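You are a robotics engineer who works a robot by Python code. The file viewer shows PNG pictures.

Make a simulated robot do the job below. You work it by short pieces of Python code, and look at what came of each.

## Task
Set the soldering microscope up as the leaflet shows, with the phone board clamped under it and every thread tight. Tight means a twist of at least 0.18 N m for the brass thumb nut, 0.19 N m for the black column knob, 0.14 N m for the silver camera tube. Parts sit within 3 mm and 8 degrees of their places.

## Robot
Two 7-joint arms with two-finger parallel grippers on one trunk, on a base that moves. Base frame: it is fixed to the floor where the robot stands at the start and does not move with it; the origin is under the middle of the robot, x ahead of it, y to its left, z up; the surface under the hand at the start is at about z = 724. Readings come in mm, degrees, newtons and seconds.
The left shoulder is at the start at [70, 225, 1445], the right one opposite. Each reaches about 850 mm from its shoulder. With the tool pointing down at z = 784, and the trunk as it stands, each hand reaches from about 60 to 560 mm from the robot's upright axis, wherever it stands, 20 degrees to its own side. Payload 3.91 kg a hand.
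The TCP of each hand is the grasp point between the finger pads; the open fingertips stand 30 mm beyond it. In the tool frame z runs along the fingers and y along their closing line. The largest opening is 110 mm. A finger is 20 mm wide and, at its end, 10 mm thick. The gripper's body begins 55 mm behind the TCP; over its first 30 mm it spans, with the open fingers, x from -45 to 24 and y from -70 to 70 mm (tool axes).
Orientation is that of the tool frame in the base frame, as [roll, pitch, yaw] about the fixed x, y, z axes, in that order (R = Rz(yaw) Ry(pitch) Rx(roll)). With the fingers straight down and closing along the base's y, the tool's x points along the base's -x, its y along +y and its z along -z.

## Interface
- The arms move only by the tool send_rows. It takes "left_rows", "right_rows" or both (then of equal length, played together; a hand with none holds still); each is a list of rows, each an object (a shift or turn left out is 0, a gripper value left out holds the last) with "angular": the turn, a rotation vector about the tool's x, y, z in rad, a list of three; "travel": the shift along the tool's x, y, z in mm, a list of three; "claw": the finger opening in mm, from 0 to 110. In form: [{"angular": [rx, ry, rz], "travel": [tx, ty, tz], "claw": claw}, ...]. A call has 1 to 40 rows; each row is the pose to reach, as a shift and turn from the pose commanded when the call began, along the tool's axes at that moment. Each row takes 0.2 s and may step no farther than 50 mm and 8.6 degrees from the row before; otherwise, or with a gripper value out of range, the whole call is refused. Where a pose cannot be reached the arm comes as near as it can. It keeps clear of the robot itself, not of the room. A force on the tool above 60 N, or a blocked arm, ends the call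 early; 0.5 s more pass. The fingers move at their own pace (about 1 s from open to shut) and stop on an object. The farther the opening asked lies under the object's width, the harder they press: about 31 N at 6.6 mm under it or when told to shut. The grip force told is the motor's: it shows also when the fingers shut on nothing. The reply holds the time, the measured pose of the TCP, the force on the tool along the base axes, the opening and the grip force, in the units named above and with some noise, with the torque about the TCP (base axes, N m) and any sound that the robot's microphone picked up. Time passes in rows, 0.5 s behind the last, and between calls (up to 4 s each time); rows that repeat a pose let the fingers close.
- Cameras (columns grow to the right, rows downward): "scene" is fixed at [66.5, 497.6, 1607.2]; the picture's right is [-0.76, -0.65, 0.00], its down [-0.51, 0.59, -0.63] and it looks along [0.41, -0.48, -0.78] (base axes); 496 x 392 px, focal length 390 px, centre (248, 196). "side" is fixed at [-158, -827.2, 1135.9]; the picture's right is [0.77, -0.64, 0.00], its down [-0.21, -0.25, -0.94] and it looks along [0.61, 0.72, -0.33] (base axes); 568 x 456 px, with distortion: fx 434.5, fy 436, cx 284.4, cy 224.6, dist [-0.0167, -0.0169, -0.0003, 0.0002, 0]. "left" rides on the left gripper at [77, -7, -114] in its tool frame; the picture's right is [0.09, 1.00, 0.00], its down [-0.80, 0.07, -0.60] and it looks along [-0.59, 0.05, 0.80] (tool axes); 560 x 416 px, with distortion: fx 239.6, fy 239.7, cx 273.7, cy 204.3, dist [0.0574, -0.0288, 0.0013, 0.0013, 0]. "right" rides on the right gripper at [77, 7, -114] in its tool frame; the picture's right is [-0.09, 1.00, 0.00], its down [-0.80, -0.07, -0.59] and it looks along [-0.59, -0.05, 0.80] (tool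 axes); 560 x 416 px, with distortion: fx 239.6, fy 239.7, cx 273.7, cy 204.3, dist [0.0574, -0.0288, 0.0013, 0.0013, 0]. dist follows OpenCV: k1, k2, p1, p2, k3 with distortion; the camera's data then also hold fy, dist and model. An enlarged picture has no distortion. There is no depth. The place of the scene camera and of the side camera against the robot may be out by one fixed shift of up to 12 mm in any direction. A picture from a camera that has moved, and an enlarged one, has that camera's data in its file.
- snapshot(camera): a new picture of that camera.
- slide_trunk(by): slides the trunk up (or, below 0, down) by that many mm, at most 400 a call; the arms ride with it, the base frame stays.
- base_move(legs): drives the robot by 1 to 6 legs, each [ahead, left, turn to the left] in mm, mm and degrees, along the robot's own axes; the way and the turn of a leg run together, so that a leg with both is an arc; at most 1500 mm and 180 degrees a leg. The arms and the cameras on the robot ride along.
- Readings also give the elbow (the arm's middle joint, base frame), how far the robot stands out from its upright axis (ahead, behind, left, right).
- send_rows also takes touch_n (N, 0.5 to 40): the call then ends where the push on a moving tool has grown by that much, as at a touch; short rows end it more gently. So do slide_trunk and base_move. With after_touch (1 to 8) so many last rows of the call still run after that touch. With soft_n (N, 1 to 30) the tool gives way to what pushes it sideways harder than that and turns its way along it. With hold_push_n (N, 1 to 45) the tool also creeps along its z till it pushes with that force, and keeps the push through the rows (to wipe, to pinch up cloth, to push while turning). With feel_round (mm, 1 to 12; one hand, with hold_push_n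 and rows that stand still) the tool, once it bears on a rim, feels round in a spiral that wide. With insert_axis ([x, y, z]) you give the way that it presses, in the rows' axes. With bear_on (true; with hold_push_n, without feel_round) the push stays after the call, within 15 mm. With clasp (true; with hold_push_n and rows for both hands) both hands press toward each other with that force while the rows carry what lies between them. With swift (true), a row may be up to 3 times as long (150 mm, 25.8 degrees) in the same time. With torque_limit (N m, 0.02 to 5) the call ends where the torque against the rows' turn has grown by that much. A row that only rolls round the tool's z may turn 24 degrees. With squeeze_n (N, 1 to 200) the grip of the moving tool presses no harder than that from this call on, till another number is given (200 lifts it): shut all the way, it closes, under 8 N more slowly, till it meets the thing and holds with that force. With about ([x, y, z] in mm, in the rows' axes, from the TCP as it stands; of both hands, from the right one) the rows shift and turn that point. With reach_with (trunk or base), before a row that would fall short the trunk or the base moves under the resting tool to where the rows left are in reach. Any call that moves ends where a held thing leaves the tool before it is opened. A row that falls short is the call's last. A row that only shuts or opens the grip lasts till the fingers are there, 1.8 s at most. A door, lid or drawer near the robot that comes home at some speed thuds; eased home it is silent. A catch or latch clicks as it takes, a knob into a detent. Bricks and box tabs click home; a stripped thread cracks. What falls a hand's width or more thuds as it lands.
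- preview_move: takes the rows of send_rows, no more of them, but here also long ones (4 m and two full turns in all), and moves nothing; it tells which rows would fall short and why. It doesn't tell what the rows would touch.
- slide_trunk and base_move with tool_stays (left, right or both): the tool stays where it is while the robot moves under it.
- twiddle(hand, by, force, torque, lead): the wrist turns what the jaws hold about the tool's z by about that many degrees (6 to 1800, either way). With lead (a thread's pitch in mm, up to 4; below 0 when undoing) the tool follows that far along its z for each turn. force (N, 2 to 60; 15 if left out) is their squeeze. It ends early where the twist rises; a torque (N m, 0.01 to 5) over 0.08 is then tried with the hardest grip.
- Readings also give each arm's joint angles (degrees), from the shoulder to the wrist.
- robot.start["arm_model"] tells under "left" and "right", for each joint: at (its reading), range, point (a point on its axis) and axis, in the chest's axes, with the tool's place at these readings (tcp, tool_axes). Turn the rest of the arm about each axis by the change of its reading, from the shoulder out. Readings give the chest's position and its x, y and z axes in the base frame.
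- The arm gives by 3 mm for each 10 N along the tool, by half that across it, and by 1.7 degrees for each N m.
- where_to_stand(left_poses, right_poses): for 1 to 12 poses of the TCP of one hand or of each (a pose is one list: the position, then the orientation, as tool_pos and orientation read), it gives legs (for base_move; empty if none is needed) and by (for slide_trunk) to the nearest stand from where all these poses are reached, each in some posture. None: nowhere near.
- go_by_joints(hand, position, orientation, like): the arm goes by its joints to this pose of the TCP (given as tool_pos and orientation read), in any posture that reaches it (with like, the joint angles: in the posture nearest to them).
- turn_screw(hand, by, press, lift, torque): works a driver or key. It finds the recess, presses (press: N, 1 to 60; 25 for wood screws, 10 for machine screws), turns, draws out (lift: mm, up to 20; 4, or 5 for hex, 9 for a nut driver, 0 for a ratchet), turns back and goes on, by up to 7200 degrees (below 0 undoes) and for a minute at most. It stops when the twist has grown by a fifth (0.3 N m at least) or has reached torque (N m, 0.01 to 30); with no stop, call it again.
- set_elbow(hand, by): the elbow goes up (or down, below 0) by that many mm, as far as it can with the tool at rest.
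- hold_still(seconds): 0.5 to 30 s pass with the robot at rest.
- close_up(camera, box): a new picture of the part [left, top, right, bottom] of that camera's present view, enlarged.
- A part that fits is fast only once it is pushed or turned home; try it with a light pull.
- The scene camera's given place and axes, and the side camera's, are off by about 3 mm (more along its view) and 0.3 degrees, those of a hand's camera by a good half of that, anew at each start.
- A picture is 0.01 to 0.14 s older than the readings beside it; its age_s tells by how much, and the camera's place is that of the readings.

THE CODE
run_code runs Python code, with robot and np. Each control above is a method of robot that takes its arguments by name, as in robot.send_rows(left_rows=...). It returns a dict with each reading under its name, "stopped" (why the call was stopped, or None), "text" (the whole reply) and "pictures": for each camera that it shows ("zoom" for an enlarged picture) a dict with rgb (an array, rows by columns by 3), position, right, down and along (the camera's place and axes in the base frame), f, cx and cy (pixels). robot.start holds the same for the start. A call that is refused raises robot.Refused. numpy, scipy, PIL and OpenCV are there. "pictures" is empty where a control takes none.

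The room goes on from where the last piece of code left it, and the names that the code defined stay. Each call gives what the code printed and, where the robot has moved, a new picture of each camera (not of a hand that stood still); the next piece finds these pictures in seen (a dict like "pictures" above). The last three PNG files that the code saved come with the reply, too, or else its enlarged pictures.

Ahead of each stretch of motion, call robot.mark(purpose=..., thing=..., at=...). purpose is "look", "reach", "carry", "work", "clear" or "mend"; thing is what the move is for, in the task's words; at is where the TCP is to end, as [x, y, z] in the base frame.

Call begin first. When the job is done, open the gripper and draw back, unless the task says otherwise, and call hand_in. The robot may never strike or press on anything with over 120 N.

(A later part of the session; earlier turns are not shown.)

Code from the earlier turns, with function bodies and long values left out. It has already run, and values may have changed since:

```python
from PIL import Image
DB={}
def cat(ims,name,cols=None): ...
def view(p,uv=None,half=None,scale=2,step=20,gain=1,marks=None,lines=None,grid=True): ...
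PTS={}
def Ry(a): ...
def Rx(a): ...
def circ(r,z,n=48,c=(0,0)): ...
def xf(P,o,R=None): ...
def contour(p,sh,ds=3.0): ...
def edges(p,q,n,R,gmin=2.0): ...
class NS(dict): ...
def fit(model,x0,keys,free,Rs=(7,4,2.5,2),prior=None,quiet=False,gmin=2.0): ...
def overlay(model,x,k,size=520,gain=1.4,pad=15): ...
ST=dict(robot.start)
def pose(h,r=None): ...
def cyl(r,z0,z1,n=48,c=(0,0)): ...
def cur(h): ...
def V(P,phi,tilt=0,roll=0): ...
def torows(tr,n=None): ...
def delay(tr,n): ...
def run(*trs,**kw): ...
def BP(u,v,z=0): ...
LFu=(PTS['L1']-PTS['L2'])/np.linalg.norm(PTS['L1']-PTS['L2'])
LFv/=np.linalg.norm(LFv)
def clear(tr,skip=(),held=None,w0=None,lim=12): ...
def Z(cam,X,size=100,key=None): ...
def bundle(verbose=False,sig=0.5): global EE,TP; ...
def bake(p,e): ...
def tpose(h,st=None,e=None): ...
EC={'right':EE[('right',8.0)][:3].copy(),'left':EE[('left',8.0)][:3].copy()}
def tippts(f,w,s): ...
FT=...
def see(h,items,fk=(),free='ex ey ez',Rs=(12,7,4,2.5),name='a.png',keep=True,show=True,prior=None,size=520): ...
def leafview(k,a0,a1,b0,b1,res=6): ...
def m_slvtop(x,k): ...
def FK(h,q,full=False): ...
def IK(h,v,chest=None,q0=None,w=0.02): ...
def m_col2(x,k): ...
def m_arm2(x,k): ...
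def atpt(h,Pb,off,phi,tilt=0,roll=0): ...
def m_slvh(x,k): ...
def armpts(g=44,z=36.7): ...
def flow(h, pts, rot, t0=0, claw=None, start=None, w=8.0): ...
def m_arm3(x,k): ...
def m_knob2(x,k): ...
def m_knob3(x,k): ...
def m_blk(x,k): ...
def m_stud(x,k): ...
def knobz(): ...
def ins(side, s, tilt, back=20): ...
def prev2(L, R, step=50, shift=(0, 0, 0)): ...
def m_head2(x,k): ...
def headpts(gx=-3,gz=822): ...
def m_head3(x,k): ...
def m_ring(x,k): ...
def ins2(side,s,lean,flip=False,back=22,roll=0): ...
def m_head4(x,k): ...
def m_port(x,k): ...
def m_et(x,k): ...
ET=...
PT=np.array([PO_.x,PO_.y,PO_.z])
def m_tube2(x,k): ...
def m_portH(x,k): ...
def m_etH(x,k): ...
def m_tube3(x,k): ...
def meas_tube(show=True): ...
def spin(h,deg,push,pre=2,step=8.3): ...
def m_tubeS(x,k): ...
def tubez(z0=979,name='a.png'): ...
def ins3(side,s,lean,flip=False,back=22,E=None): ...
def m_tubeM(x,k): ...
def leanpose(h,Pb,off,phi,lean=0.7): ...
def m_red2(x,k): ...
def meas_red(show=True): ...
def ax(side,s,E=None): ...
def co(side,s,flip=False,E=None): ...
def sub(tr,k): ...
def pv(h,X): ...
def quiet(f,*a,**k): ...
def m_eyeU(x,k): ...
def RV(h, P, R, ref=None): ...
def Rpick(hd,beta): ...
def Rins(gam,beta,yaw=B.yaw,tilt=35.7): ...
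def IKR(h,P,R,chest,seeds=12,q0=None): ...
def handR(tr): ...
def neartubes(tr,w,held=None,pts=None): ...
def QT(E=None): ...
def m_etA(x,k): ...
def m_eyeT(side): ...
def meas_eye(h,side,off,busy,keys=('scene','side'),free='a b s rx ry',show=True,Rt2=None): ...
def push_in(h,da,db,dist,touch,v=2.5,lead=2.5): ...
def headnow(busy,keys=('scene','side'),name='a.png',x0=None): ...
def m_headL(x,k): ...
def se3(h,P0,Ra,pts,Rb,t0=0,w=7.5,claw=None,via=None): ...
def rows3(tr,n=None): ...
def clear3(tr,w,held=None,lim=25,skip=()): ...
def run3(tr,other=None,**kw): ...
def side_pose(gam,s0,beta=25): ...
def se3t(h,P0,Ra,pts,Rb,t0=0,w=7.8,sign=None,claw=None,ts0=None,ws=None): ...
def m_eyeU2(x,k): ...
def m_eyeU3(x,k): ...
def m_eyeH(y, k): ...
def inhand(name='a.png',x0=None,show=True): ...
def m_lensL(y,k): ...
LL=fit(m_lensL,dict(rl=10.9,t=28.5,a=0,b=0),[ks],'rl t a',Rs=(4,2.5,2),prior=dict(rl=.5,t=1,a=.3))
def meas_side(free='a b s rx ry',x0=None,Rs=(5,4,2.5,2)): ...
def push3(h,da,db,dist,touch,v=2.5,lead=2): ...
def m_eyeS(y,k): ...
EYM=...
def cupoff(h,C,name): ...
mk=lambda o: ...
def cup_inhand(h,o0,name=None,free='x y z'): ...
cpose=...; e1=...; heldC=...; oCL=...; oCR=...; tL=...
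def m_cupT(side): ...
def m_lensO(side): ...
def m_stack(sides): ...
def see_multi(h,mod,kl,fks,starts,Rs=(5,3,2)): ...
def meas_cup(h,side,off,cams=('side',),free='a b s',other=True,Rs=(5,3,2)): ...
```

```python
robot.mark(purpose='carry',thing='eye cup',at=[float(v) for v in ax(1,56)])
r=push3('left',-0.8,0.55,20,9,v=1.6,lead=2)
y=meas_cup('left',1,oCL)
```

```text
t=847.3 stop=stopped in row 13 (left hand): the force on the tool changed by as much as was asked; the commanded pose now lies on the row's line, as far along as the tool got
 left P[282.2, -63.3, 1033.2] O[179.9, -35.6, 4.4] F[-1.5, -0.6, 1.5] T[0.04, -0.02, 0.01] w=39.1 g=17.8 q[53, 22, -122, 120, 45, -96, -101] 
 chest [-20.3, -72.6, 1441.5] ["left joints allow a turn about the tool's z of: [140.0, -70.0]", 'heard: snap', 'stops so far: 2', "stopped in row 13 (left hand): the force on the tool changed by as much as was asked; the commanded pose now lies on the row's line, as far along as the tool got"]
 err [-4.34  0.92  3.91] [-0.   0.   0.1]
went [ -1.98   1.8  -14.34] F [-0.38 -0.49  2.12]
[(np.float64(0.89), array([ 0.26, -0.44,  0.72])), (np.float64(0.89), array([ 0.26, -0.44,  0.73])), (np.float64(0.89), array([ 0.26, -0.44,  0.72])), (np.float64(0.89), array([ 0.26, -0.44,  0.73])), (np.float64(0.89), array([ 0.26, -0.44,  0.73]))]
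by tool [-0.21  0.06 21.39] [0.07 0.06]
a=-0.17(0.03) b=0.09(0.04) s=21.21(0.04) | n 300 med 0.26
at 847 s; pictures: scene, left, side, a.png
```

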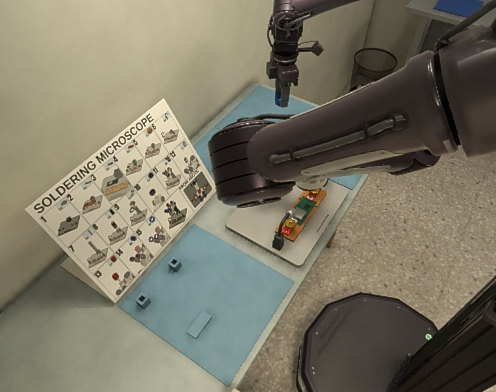

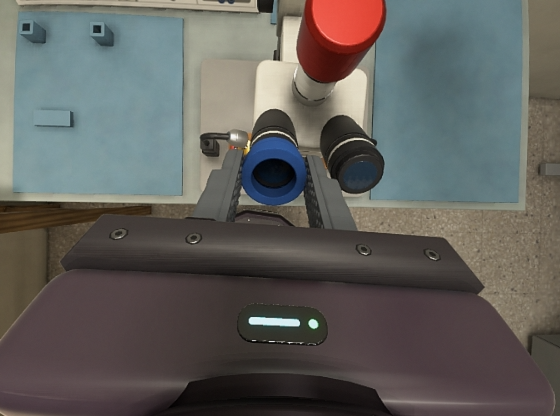

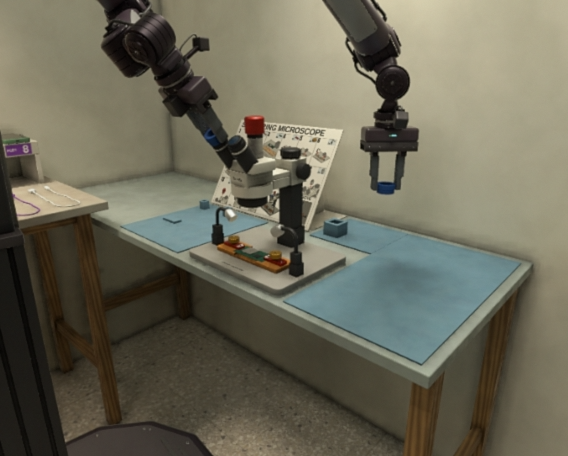

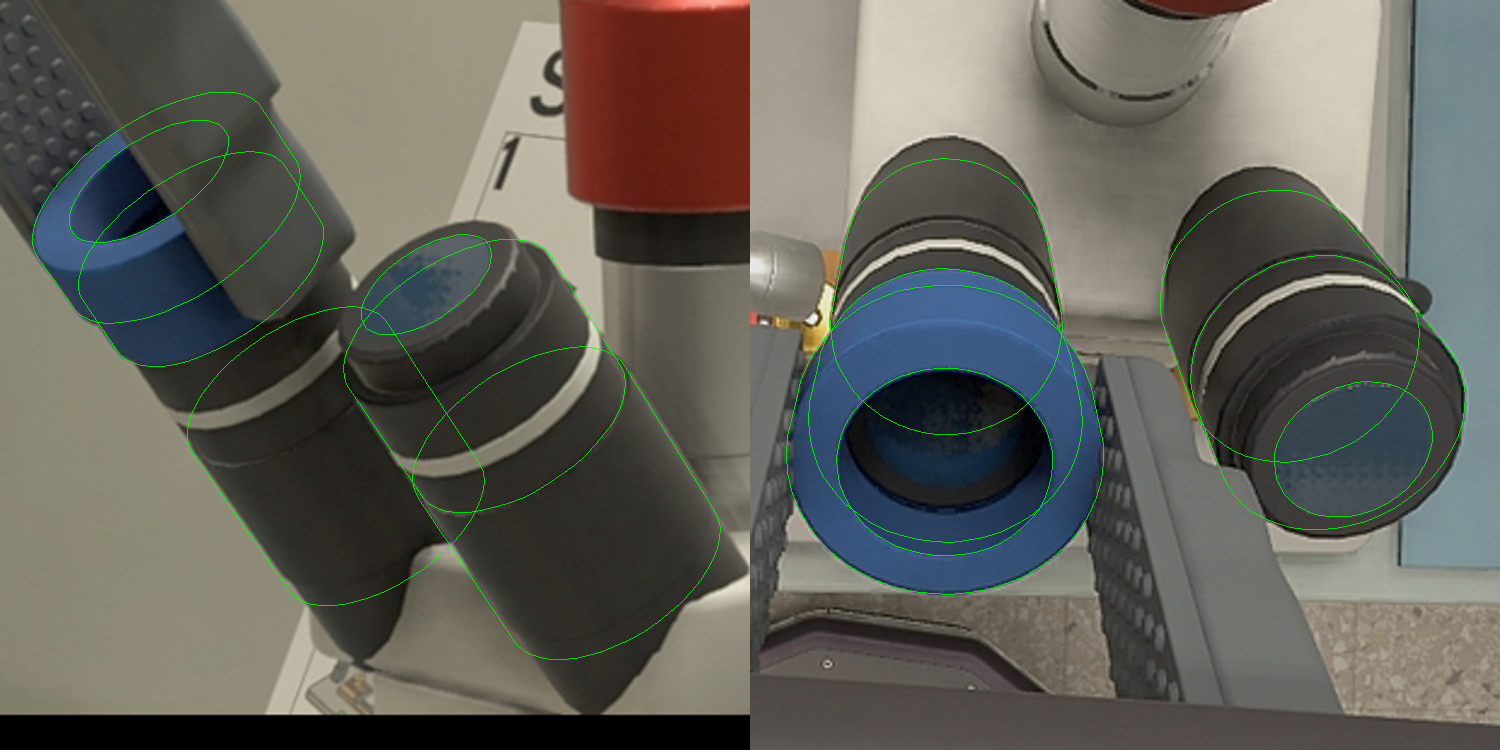

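```python
Q=QT(); EYM=np.r_[EYM,xf(np.r_[cyl(20.6,31.6,42,24),circ(18.7,21.5,24),circ(14,42,16)],ax(1,0),Q)]
c=cur('left'); b1=c[:3]+Q@[0,0,30]
hL=V([265,235,985],-160,-12)
t3=flow('left',[(b1,0,15),(b1+[-5,110,0],1.0,28),(hL,2.4,28)],hL[3:],t0=4,w=3)
tL=delay(t3,1); tL['W'][0]=48
f1=cpose(-1,28.8+6,False,oCR); f0=cpose(-1,28.8+18,False,oCR)
tR=delay(flow('right',[([400,-290,1000],0,28),(f0[:3]+[5,-90,0],2.5,26),(f0,2.5,20),(f1,1.4,6)],f1[3:],w=4.5),1)
print(neartubes(dict(tL,X=tL['X'][1:]),48,pts=EYM),neartubes(tR,40,pts=EYM),neartubes(tR,40,heldC(oCR),pts=EYM)); clear(tL,lim=25); clear(tR,held=heldC(oCR),lim=25)
n=max(len(tL['W']),len(tR['W'])); tx=robot.preview_move(left_rows=torows(tL,n),right_rows=torows(tR,n))['text']; print(n,tx)
if 'every row' in tx:
    robot.mark(purpose='carry',thing='eye cup',at=[float(v) for v in f1[:3]])
    r=run(tL,tR)
    M=ax(-1,35); ks=Z('scene',M,120); kd=Z('side',M,120); kl=Z('right',(M+ax(1,25))/2,190)
    cat([view(DB[k],scale=1,grid=False,gain=1.4) for k in(ks,kd,kl)],'a.png',3)
```

```text
turn ends at row 15.9, way at 16.4
turn ends at row 16.3, way at 22.8
(4.1, 2) (6.1, 24) (6.8, 24)
clear left 18 rows {}
clear right 24 rows {}
24 every row is in reach
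t=855.3 stop=None
 left P[265.9, 234.2, 985.0] O[179.7, -12.1, 20.2] F[0.3, 0.7, 0.3] T[-0.01, 0.0, -0.01] w=47.9 g=0.0 q[-32, 46, 3, 124, -65, -55, -68]
 right P[274.8, -123.7, 1050.1] O[180.0, 35.5, -175.6] F[0.0, 0.1, 0.9] T[-0.03, 0.01, -0.02] w=39.7 g=17.6 q[55, 38, -120, 131, 19, -86, 90] 
 chest [-22.2, -71.8, 1443.4] ["left joints allow a turn about the tool's z of: [120.0, -190.0]", "right joints allow a turn about the tool's z of: [120.0, -320.0]", 'stops so far: 2']
 err left [ 0.9 -0.8  0.   0.2 -0.1  0.3]
 err right [-3.11 -1.51  1.74  0.08 -0.17  0.  ]
at 855 s; pictures: scene, right, left, side, a.png
```

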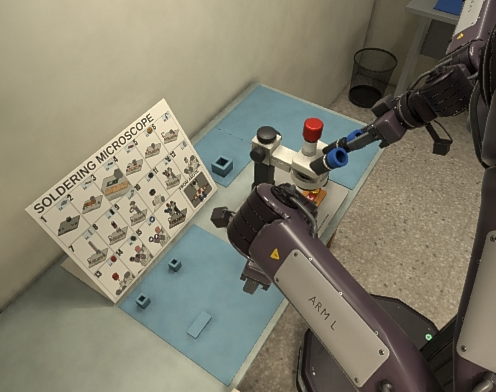

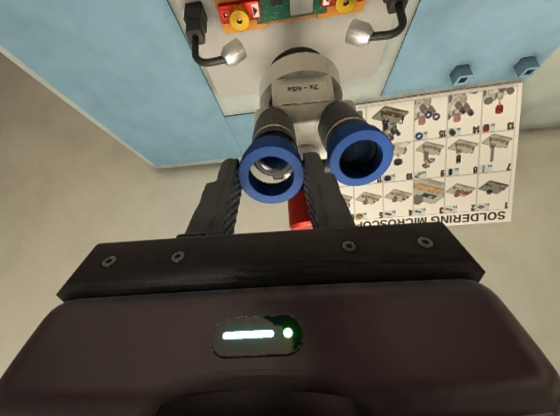

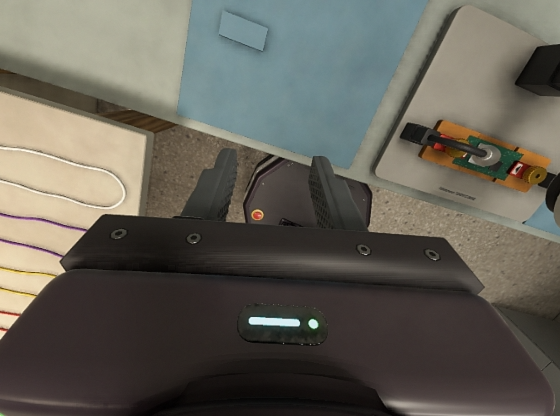

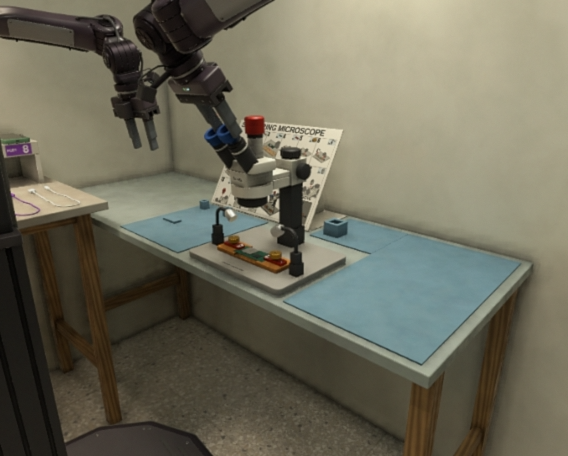

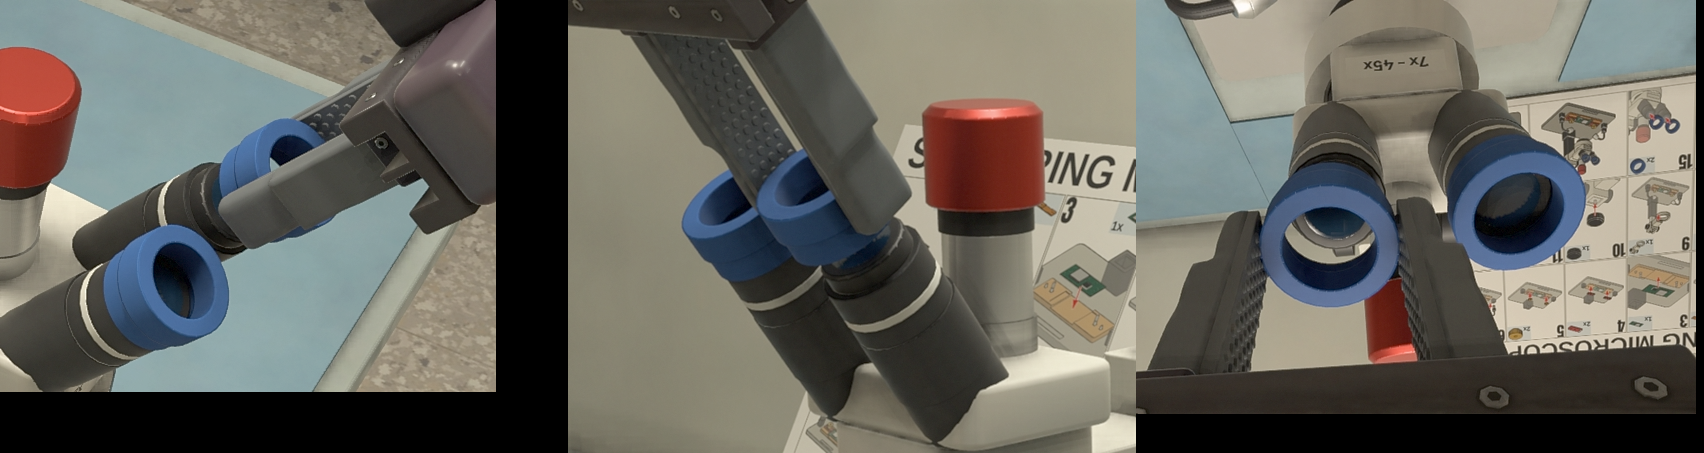

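```python
def meas_cupR(x0=None):
    M=ax(-1,35); ks=Z('scene',M,110); kd=Z('side',M,110); kl=Z('right',(M+ax(1,25))/2,190)
    yl=fit(m_cupT(1),dict(a=0,b=0,s=21.3,rx=0,ry=0),[ks,kd],'a b s',Rs=(5,3,2),prior=dict(a=1,b=1,s=1))
    mod=lambda x,k:m_stack(())(x,k)+m_cupT(1)(yl,k)
    see_multi('right',mod,kl,[kd,ks],[(a,b,-.4) for a in(-1.5,0,1.5) for b in(-1.5,0,1.5)])
    Pt,Rt=tpose('right'); q=(Pt+Rt@oCR-ax(-1,0))@QT(); dd=-Rt[:,2]@QT(); print('by tool',q,np.degrees(dd[:2]))
    m=m_cupT(-1); y=fit(m,dict(a=q[0],b=q[1],s=q[2],rx=-np.degrees(dd[1]),ry=np.degrees(dd[0])),[ks,kd,kl],'a b s',prior=dict(a=2,b=2,s=2),Rs=(5,3,2))
    cat([overlay(lambda x,k:m(y,k)+mod(0,k),y,k,550) for k in [ks,kd,kl]],'a.png',3); return y,yl
y,yl=meas_cupR()
```

```text
a=-0.01(0.04) b=0.15(0.06) s=21.17(0.04) | n 305 med 0.31
[(np.float64(0.87), array([-0.22, -0.18, -0.23])), (np.float64(0.87), array([-0.22, -0.18, -0.23])), (np.float64(0.87), array([-0.21, -0.17, -0.24])), (np.float64(0.87), array([-0.22, -0.18, -0.23])), (np.float64(0.87), array([-0.21, -0.17, -0.24]))]
by tool [-2.03 -1.4  38.04] [ 0.17 -0.04]
a=-2.21(0.03) b=-1.49(0.03) s=38.27(0.04) | n 452 med 0.36
at 855 s; pictures: a.png
```

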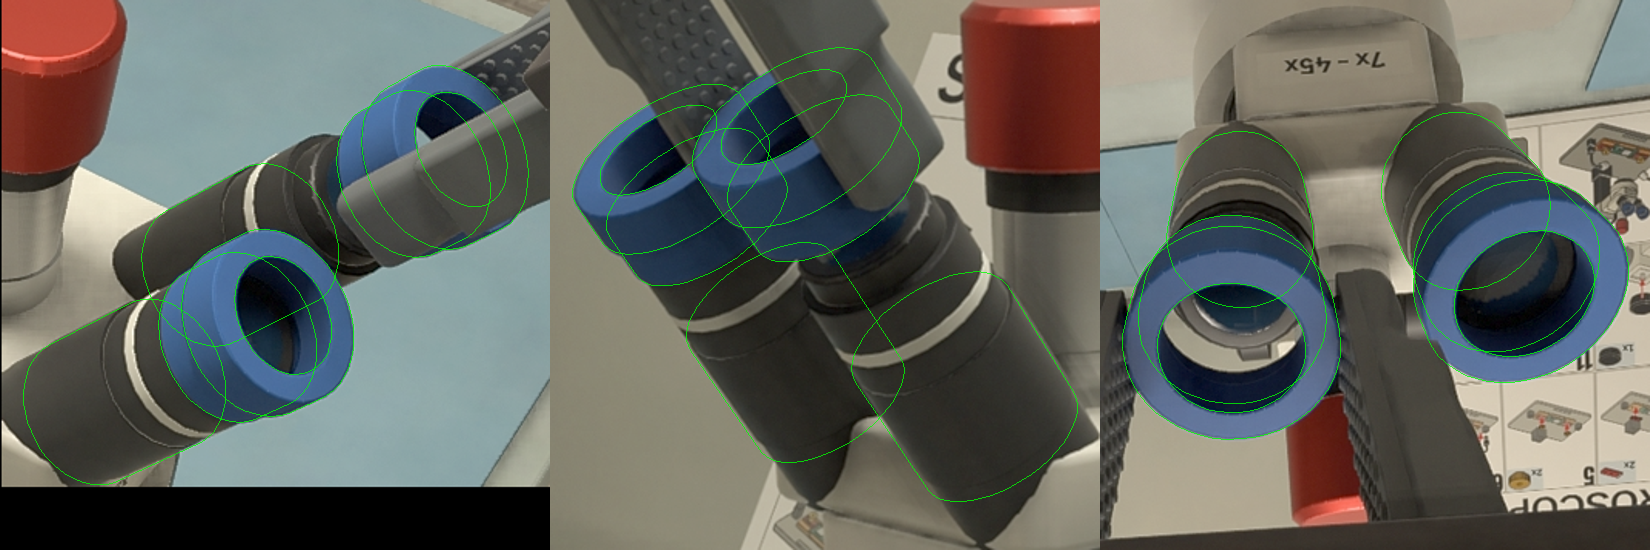

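```python
robot.mark(purpose='carry',thing='eye cup',at=[float(v) for v in ax(-1,58.7)])
r=push3('right',2.0,1.3,24,9,v=1.8,lead=3)
y,yl=meas_cupR()
```

```text
t=858.4 stop=stopped in row 13 (right hand): the force on the tool changed by as much as was asked; the commanded pose now lies on the row's line, as far along as the tool got
 right P[286.5, -122.3, 1037.6] O[-179.8, 35.5, -175.6] F[-0.5, -0.5, 2.8] T[-0.03, -0.03, -0.04] w=39.7 g=17.6 q[52, 39, -117, 128, 19, -84, 88] 
 chest [-23.0, -71.3, 1442.0] ["right joints allow a turn about the tool's z of: [130.0, -330.0]", 'heard: snap', 'stops so far: 2', "stopped in row 13 (right hand): the force on the tool changed by as much as was asked; the commanded pose now lies on the row's line, as far along as the tool got"]
 err [-3.78 -1.07  5.83] [-0.16 -0.01 -0.12]
went [  2.27   0.51 -17.02] F [ 1.2  -0.46  2.59]
a=-0.06(0.04) b=-0.28(0.06) s=21.17(0.04) | n 322 med 0.31
[(np.float64(0.86), array([-0.33,  0.46, -0.65])), (np.float64(0.85), array([-0.35,  0.45, -0.64])), (np.float64(0.85), array([-0.34,  0.45, -0.64])), (np.float64(0.85), array([-0.35,  0.45, -0.64])), (np.float64(0.85), array([-0.35,  0.45, -0.64]))]
by tool [-0.05 -0.37 20.71] [0.17 0.16]
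a=-0.21(0.03) b=-0.47(0.03) s=20.98(0.05) | n 424 med 0.31
at 858 s; pictures: scene, right, side, a.png
```

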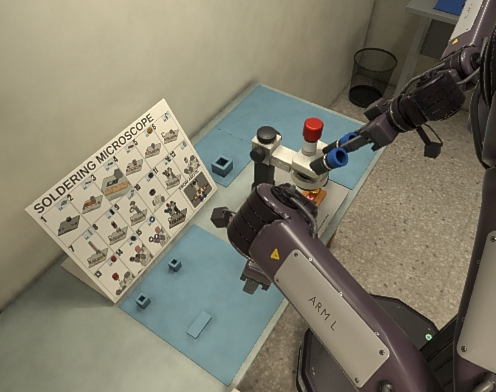

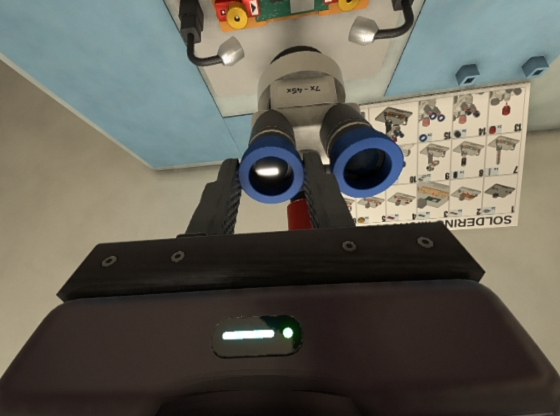

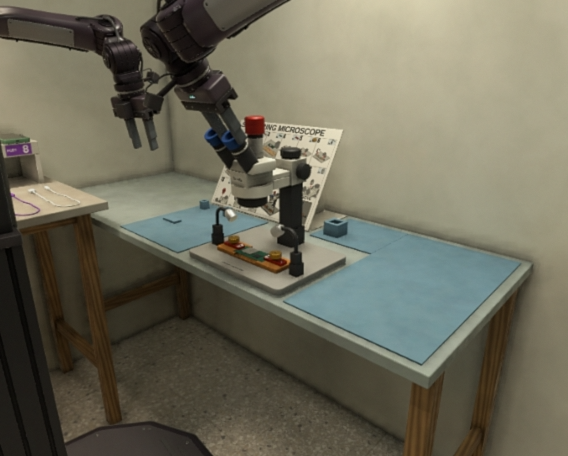

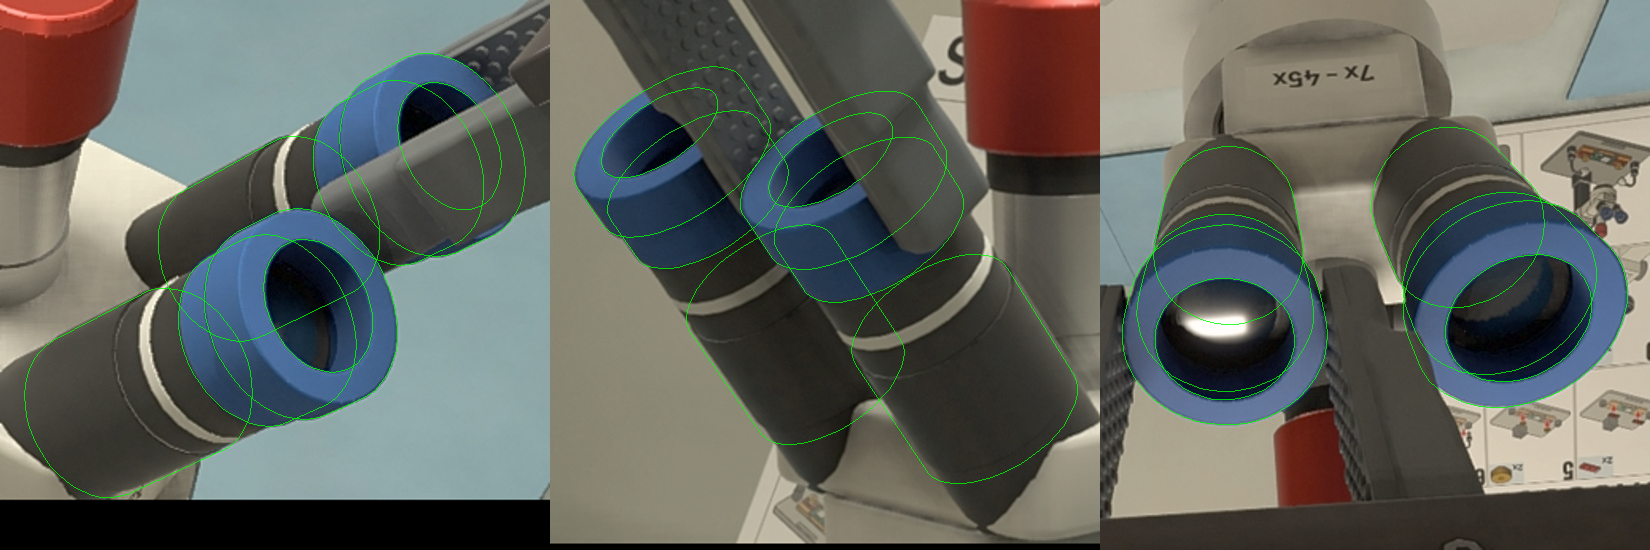

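```python
EYM=np.r_[EYM,xf(np.r_[cyl(20.6,31.6,42,24),circ(18.7,21.5,24),circ(14,42,16)],ax(-1,0),Q)]
c=cur('right'); b1=c[:3]+Q@[0,0,30]; hR=V([300,-330,1030],0,22)
t3=flow('right',[(b1,0,12),(b1+[5,-100,0],0.8,26),(hR,2.4,26)],hR[3:],t0=5,w=2,claw=[(7,70)])
tR=delay(t3,1); tR['W'][0]=46.5
print(neartubes(dict(tR,X=tR['X'][1:]),46.5,pts=EYM)); clear(tR,lim=25); tx=robot.preview_move(right_rows=torows(tR))['text']; print(tx)
if 'every row' in tx:
    robot.mark(purpose='clear',thing='eye cup',at=[float(v) for v in hR[:3]])
    r=run(tR)
    ks=Z('scene',[380,-85,900],420); kd=Z('side',[380,-85,885],460)
    cat([view(DB[ks],scale=1.6,grid=False,gain=1.3),view(DB[kd],scale=1.5,grid=False,gain=1.3)],'a.png')
```

```text
turn ends at row 14.6, way at 14.4
(3.5, 1)
clear right 16 rows {}
every row is in reach
t=863.4 stop=None
 right P[301.0, -328.4, 1030.2] O[179.6, 22.1, -180.0] F[0.2, -0.2, 0.5] T[0.01, -0.03, 0.03] w=69.9 g=0.0 q[2, 78, -44, 133, -40, -48, 112] 
 chest [-23.0, -72.3, 1441.9] ["right joints allow a turn about the tool's z of: [60.0, -280.0]", 'stops so far: 2']
 err right [1.  1.6 0.2 0.  0.1 0.4]
at 863 s; pictures: scene, right, side, a.png
```

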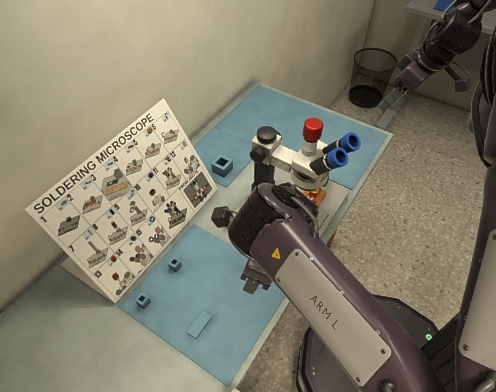

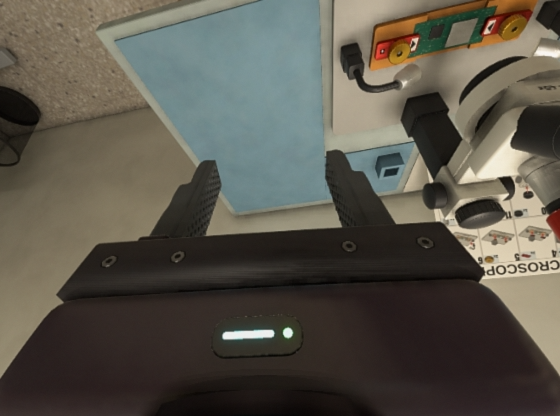

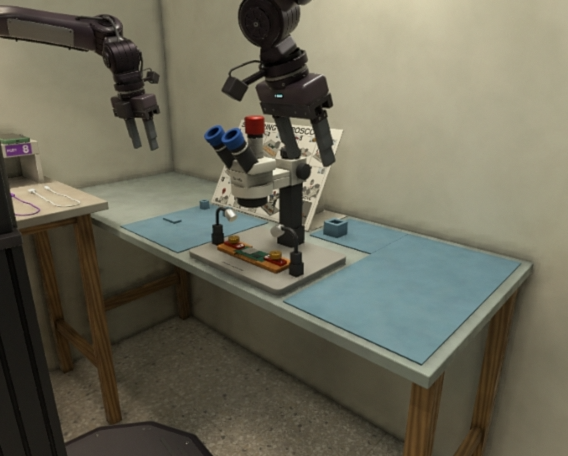

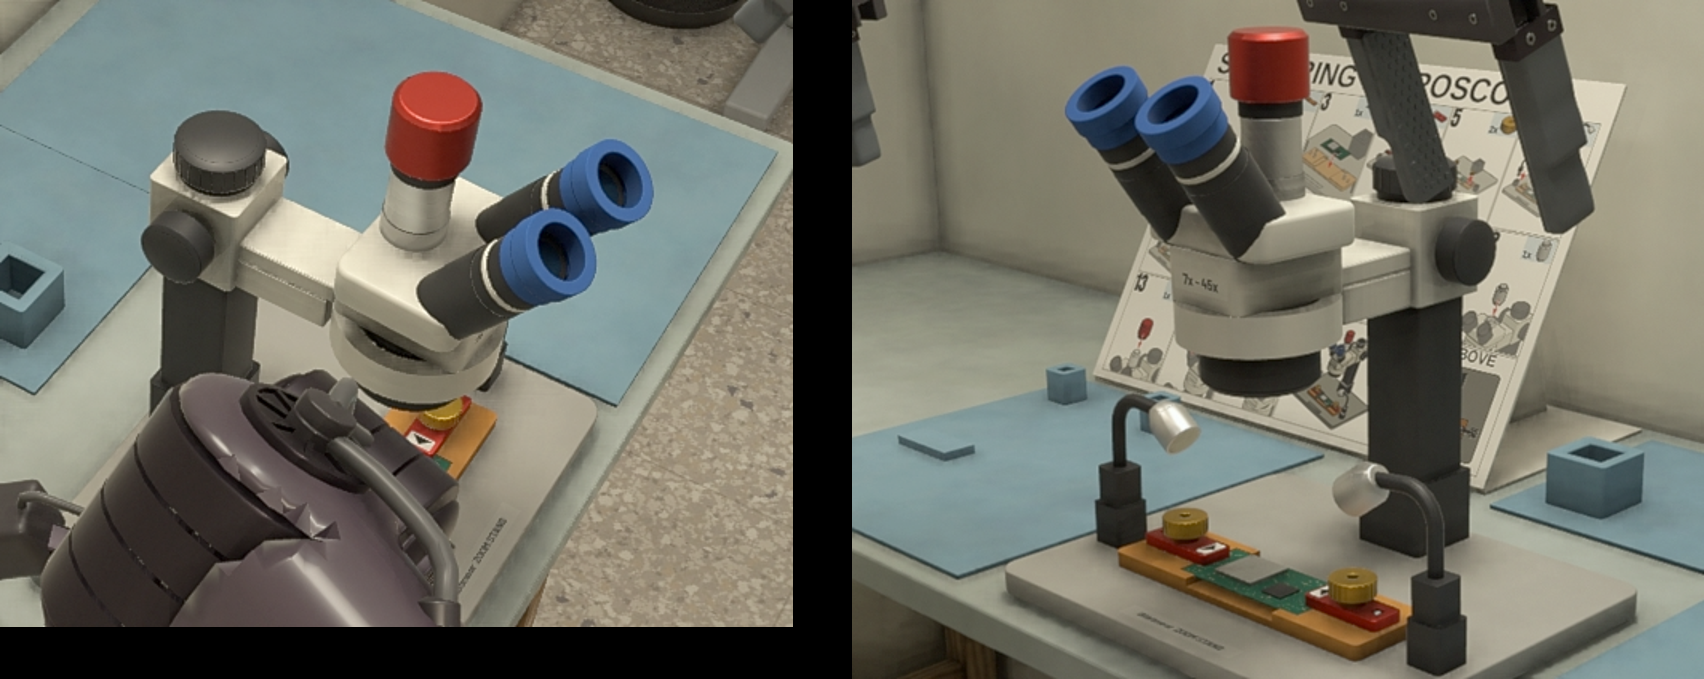

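```python
M=(ax(1,25)+ax(-1,25))/2; ks=Z('scene',M,130); kd=Z('side',M,130)
for s in(1,-1): fit(m_cupT(s),dict(a=0,b=0,s=21.3,rx=0,ry=0),[ks,kd],'a b s rx ry',Rs=(5,3,2),prior=dict(a=1,b=1,s=1,rx=1,ry=1))
E5=headnow((1,-1),x0=0,name='c.png')
V_=lambda k,sc=1:view(DB[k],scale=sc,grid=False,gain=1.6)
pts=[('side',M,110),('side',PT+[0,0,25],110),('side',BP(0,-128.3,765),100),('side',BP(0,128.3,765),100),('side',BP(0,-68,757),100),('side',BP(0,68,757),100)]
cat([V_(Z(*p),.98) for p in pts],'a.png',3)
def leafview2(k,a0,a1,b0,b1,res=6): return leafview(k,a0,a1,b0,b1,res).transpose(Image.FLIP_LEFT_RIGHT)
ims=[leafview2(Z('scene',PTS['L2']+70*LFu+45*LFv,170),0,140,0,90,4),V_(Z('right',BP(0,0,750),300)),V_(Z('left',BP(0,40,750),300))]
ims+=[leafview2(Z('scene',PTS['L2']+a*LFu+205*LFv,170),a-70,a+70,160,250,4) for a in(335,200,70)]
cat(ims,'b.png',3)
```

```text
a=0.04(0.06) b=-0.08(0.08) s=21.27(0.03) rx=0.04(0.19) ry=-0.15(0.17) | n 358 med 0.31
a=-0.04(0.06) b=-0.21(0.08) s=21.10(0.03) rx=0.11(0.19) ry=-0.13(0.16) | n 359 med 0.33
d=0.03(0.09) ex=0.18(0.24) ey=-1.08(0.37) ez=0.06(0.27) | n 104 med 0.20
mouths [316.89 -91.35 988.91] yaw 4.358373390687567
at 863 s; pictures: c.png, a.png, b.png
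```

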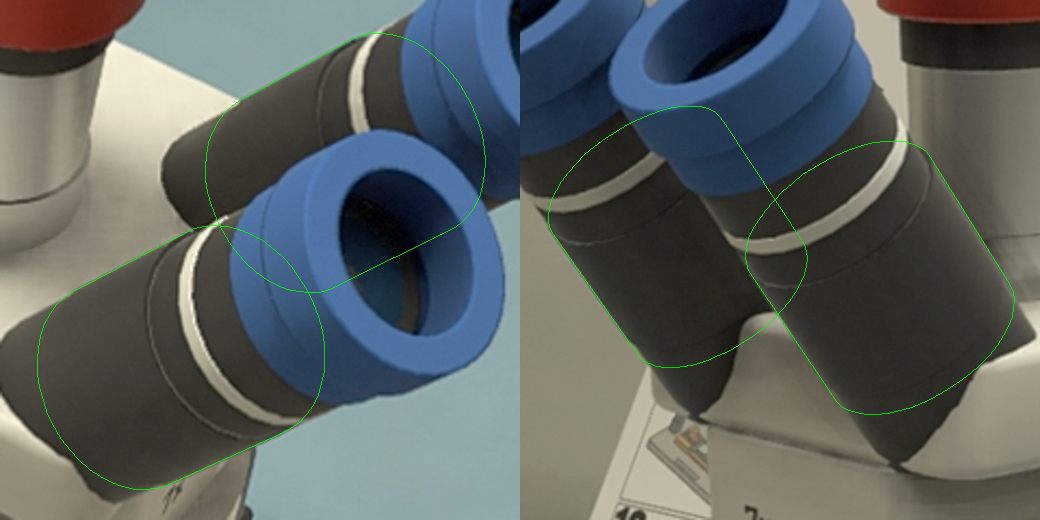

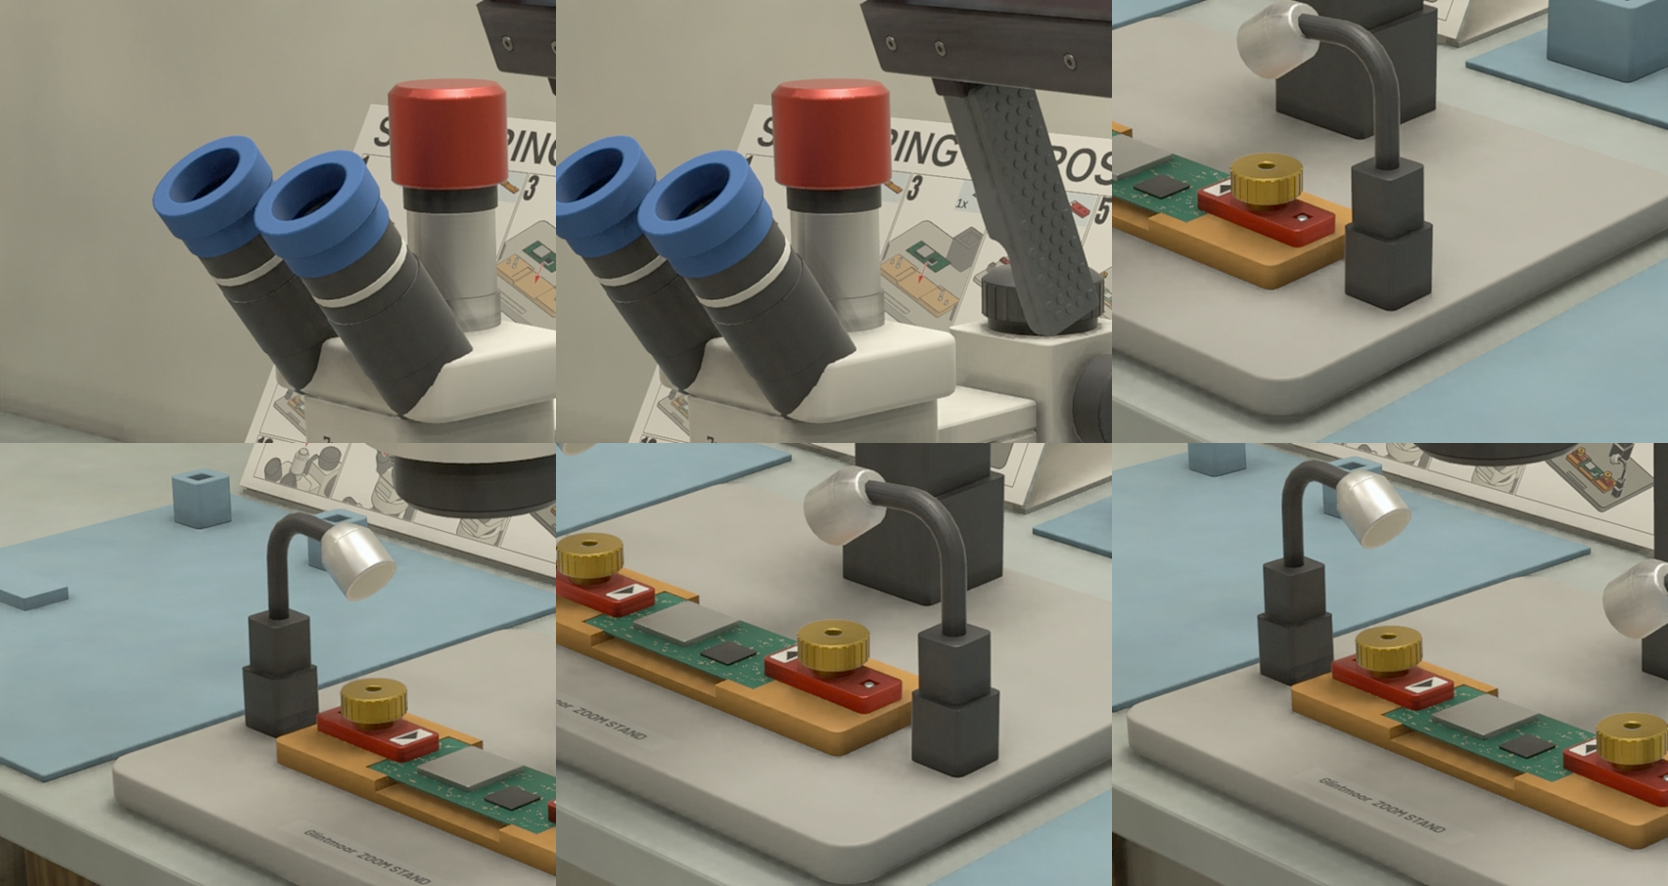

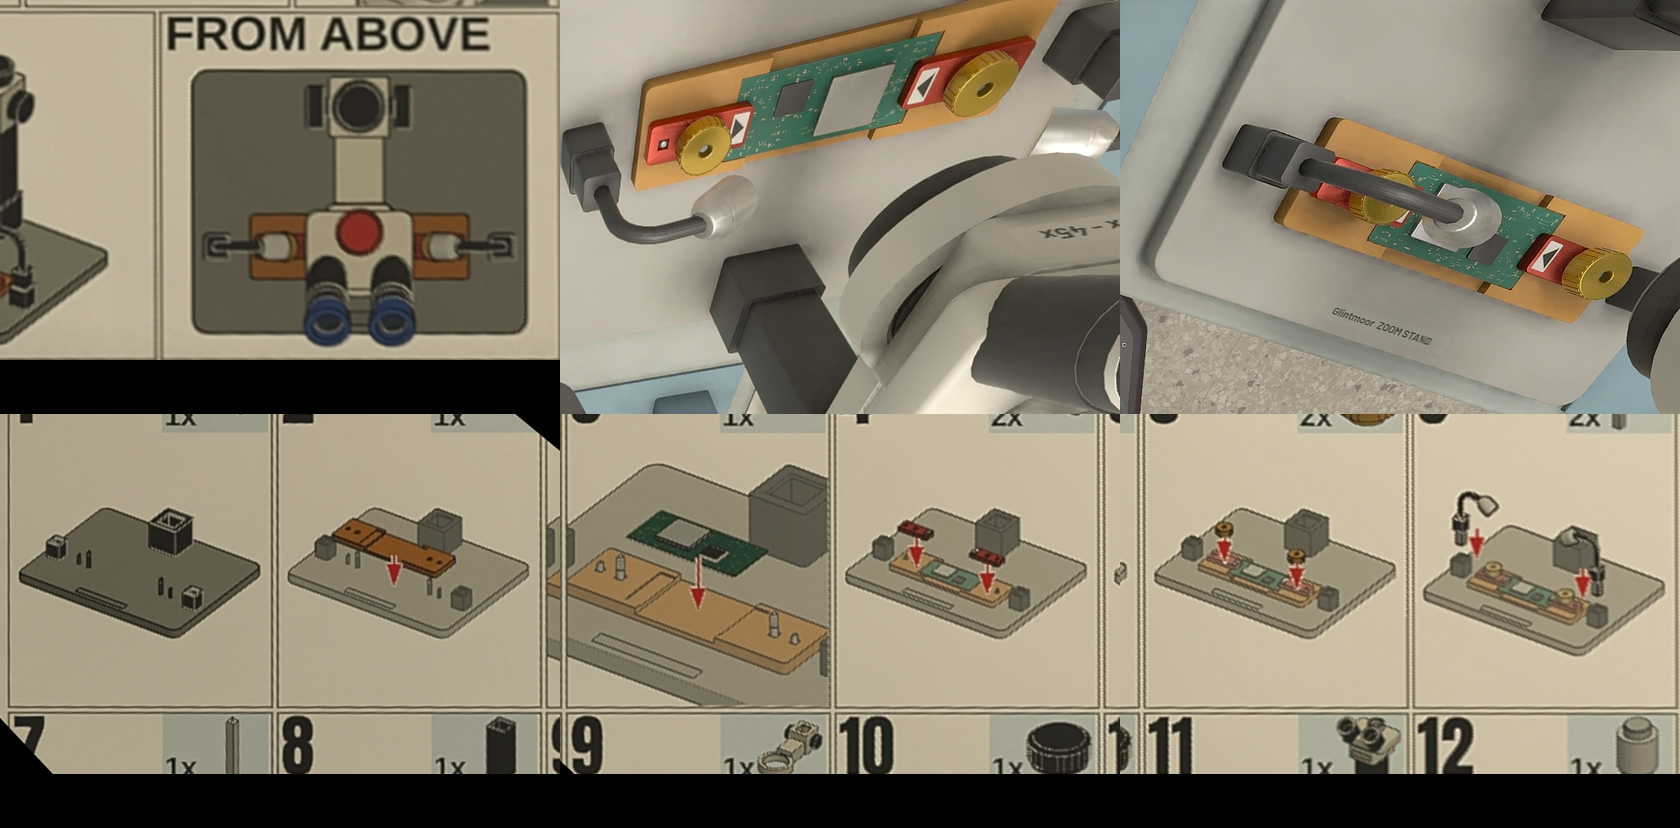

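Request:
hand_in()

```text
Handed in.
```

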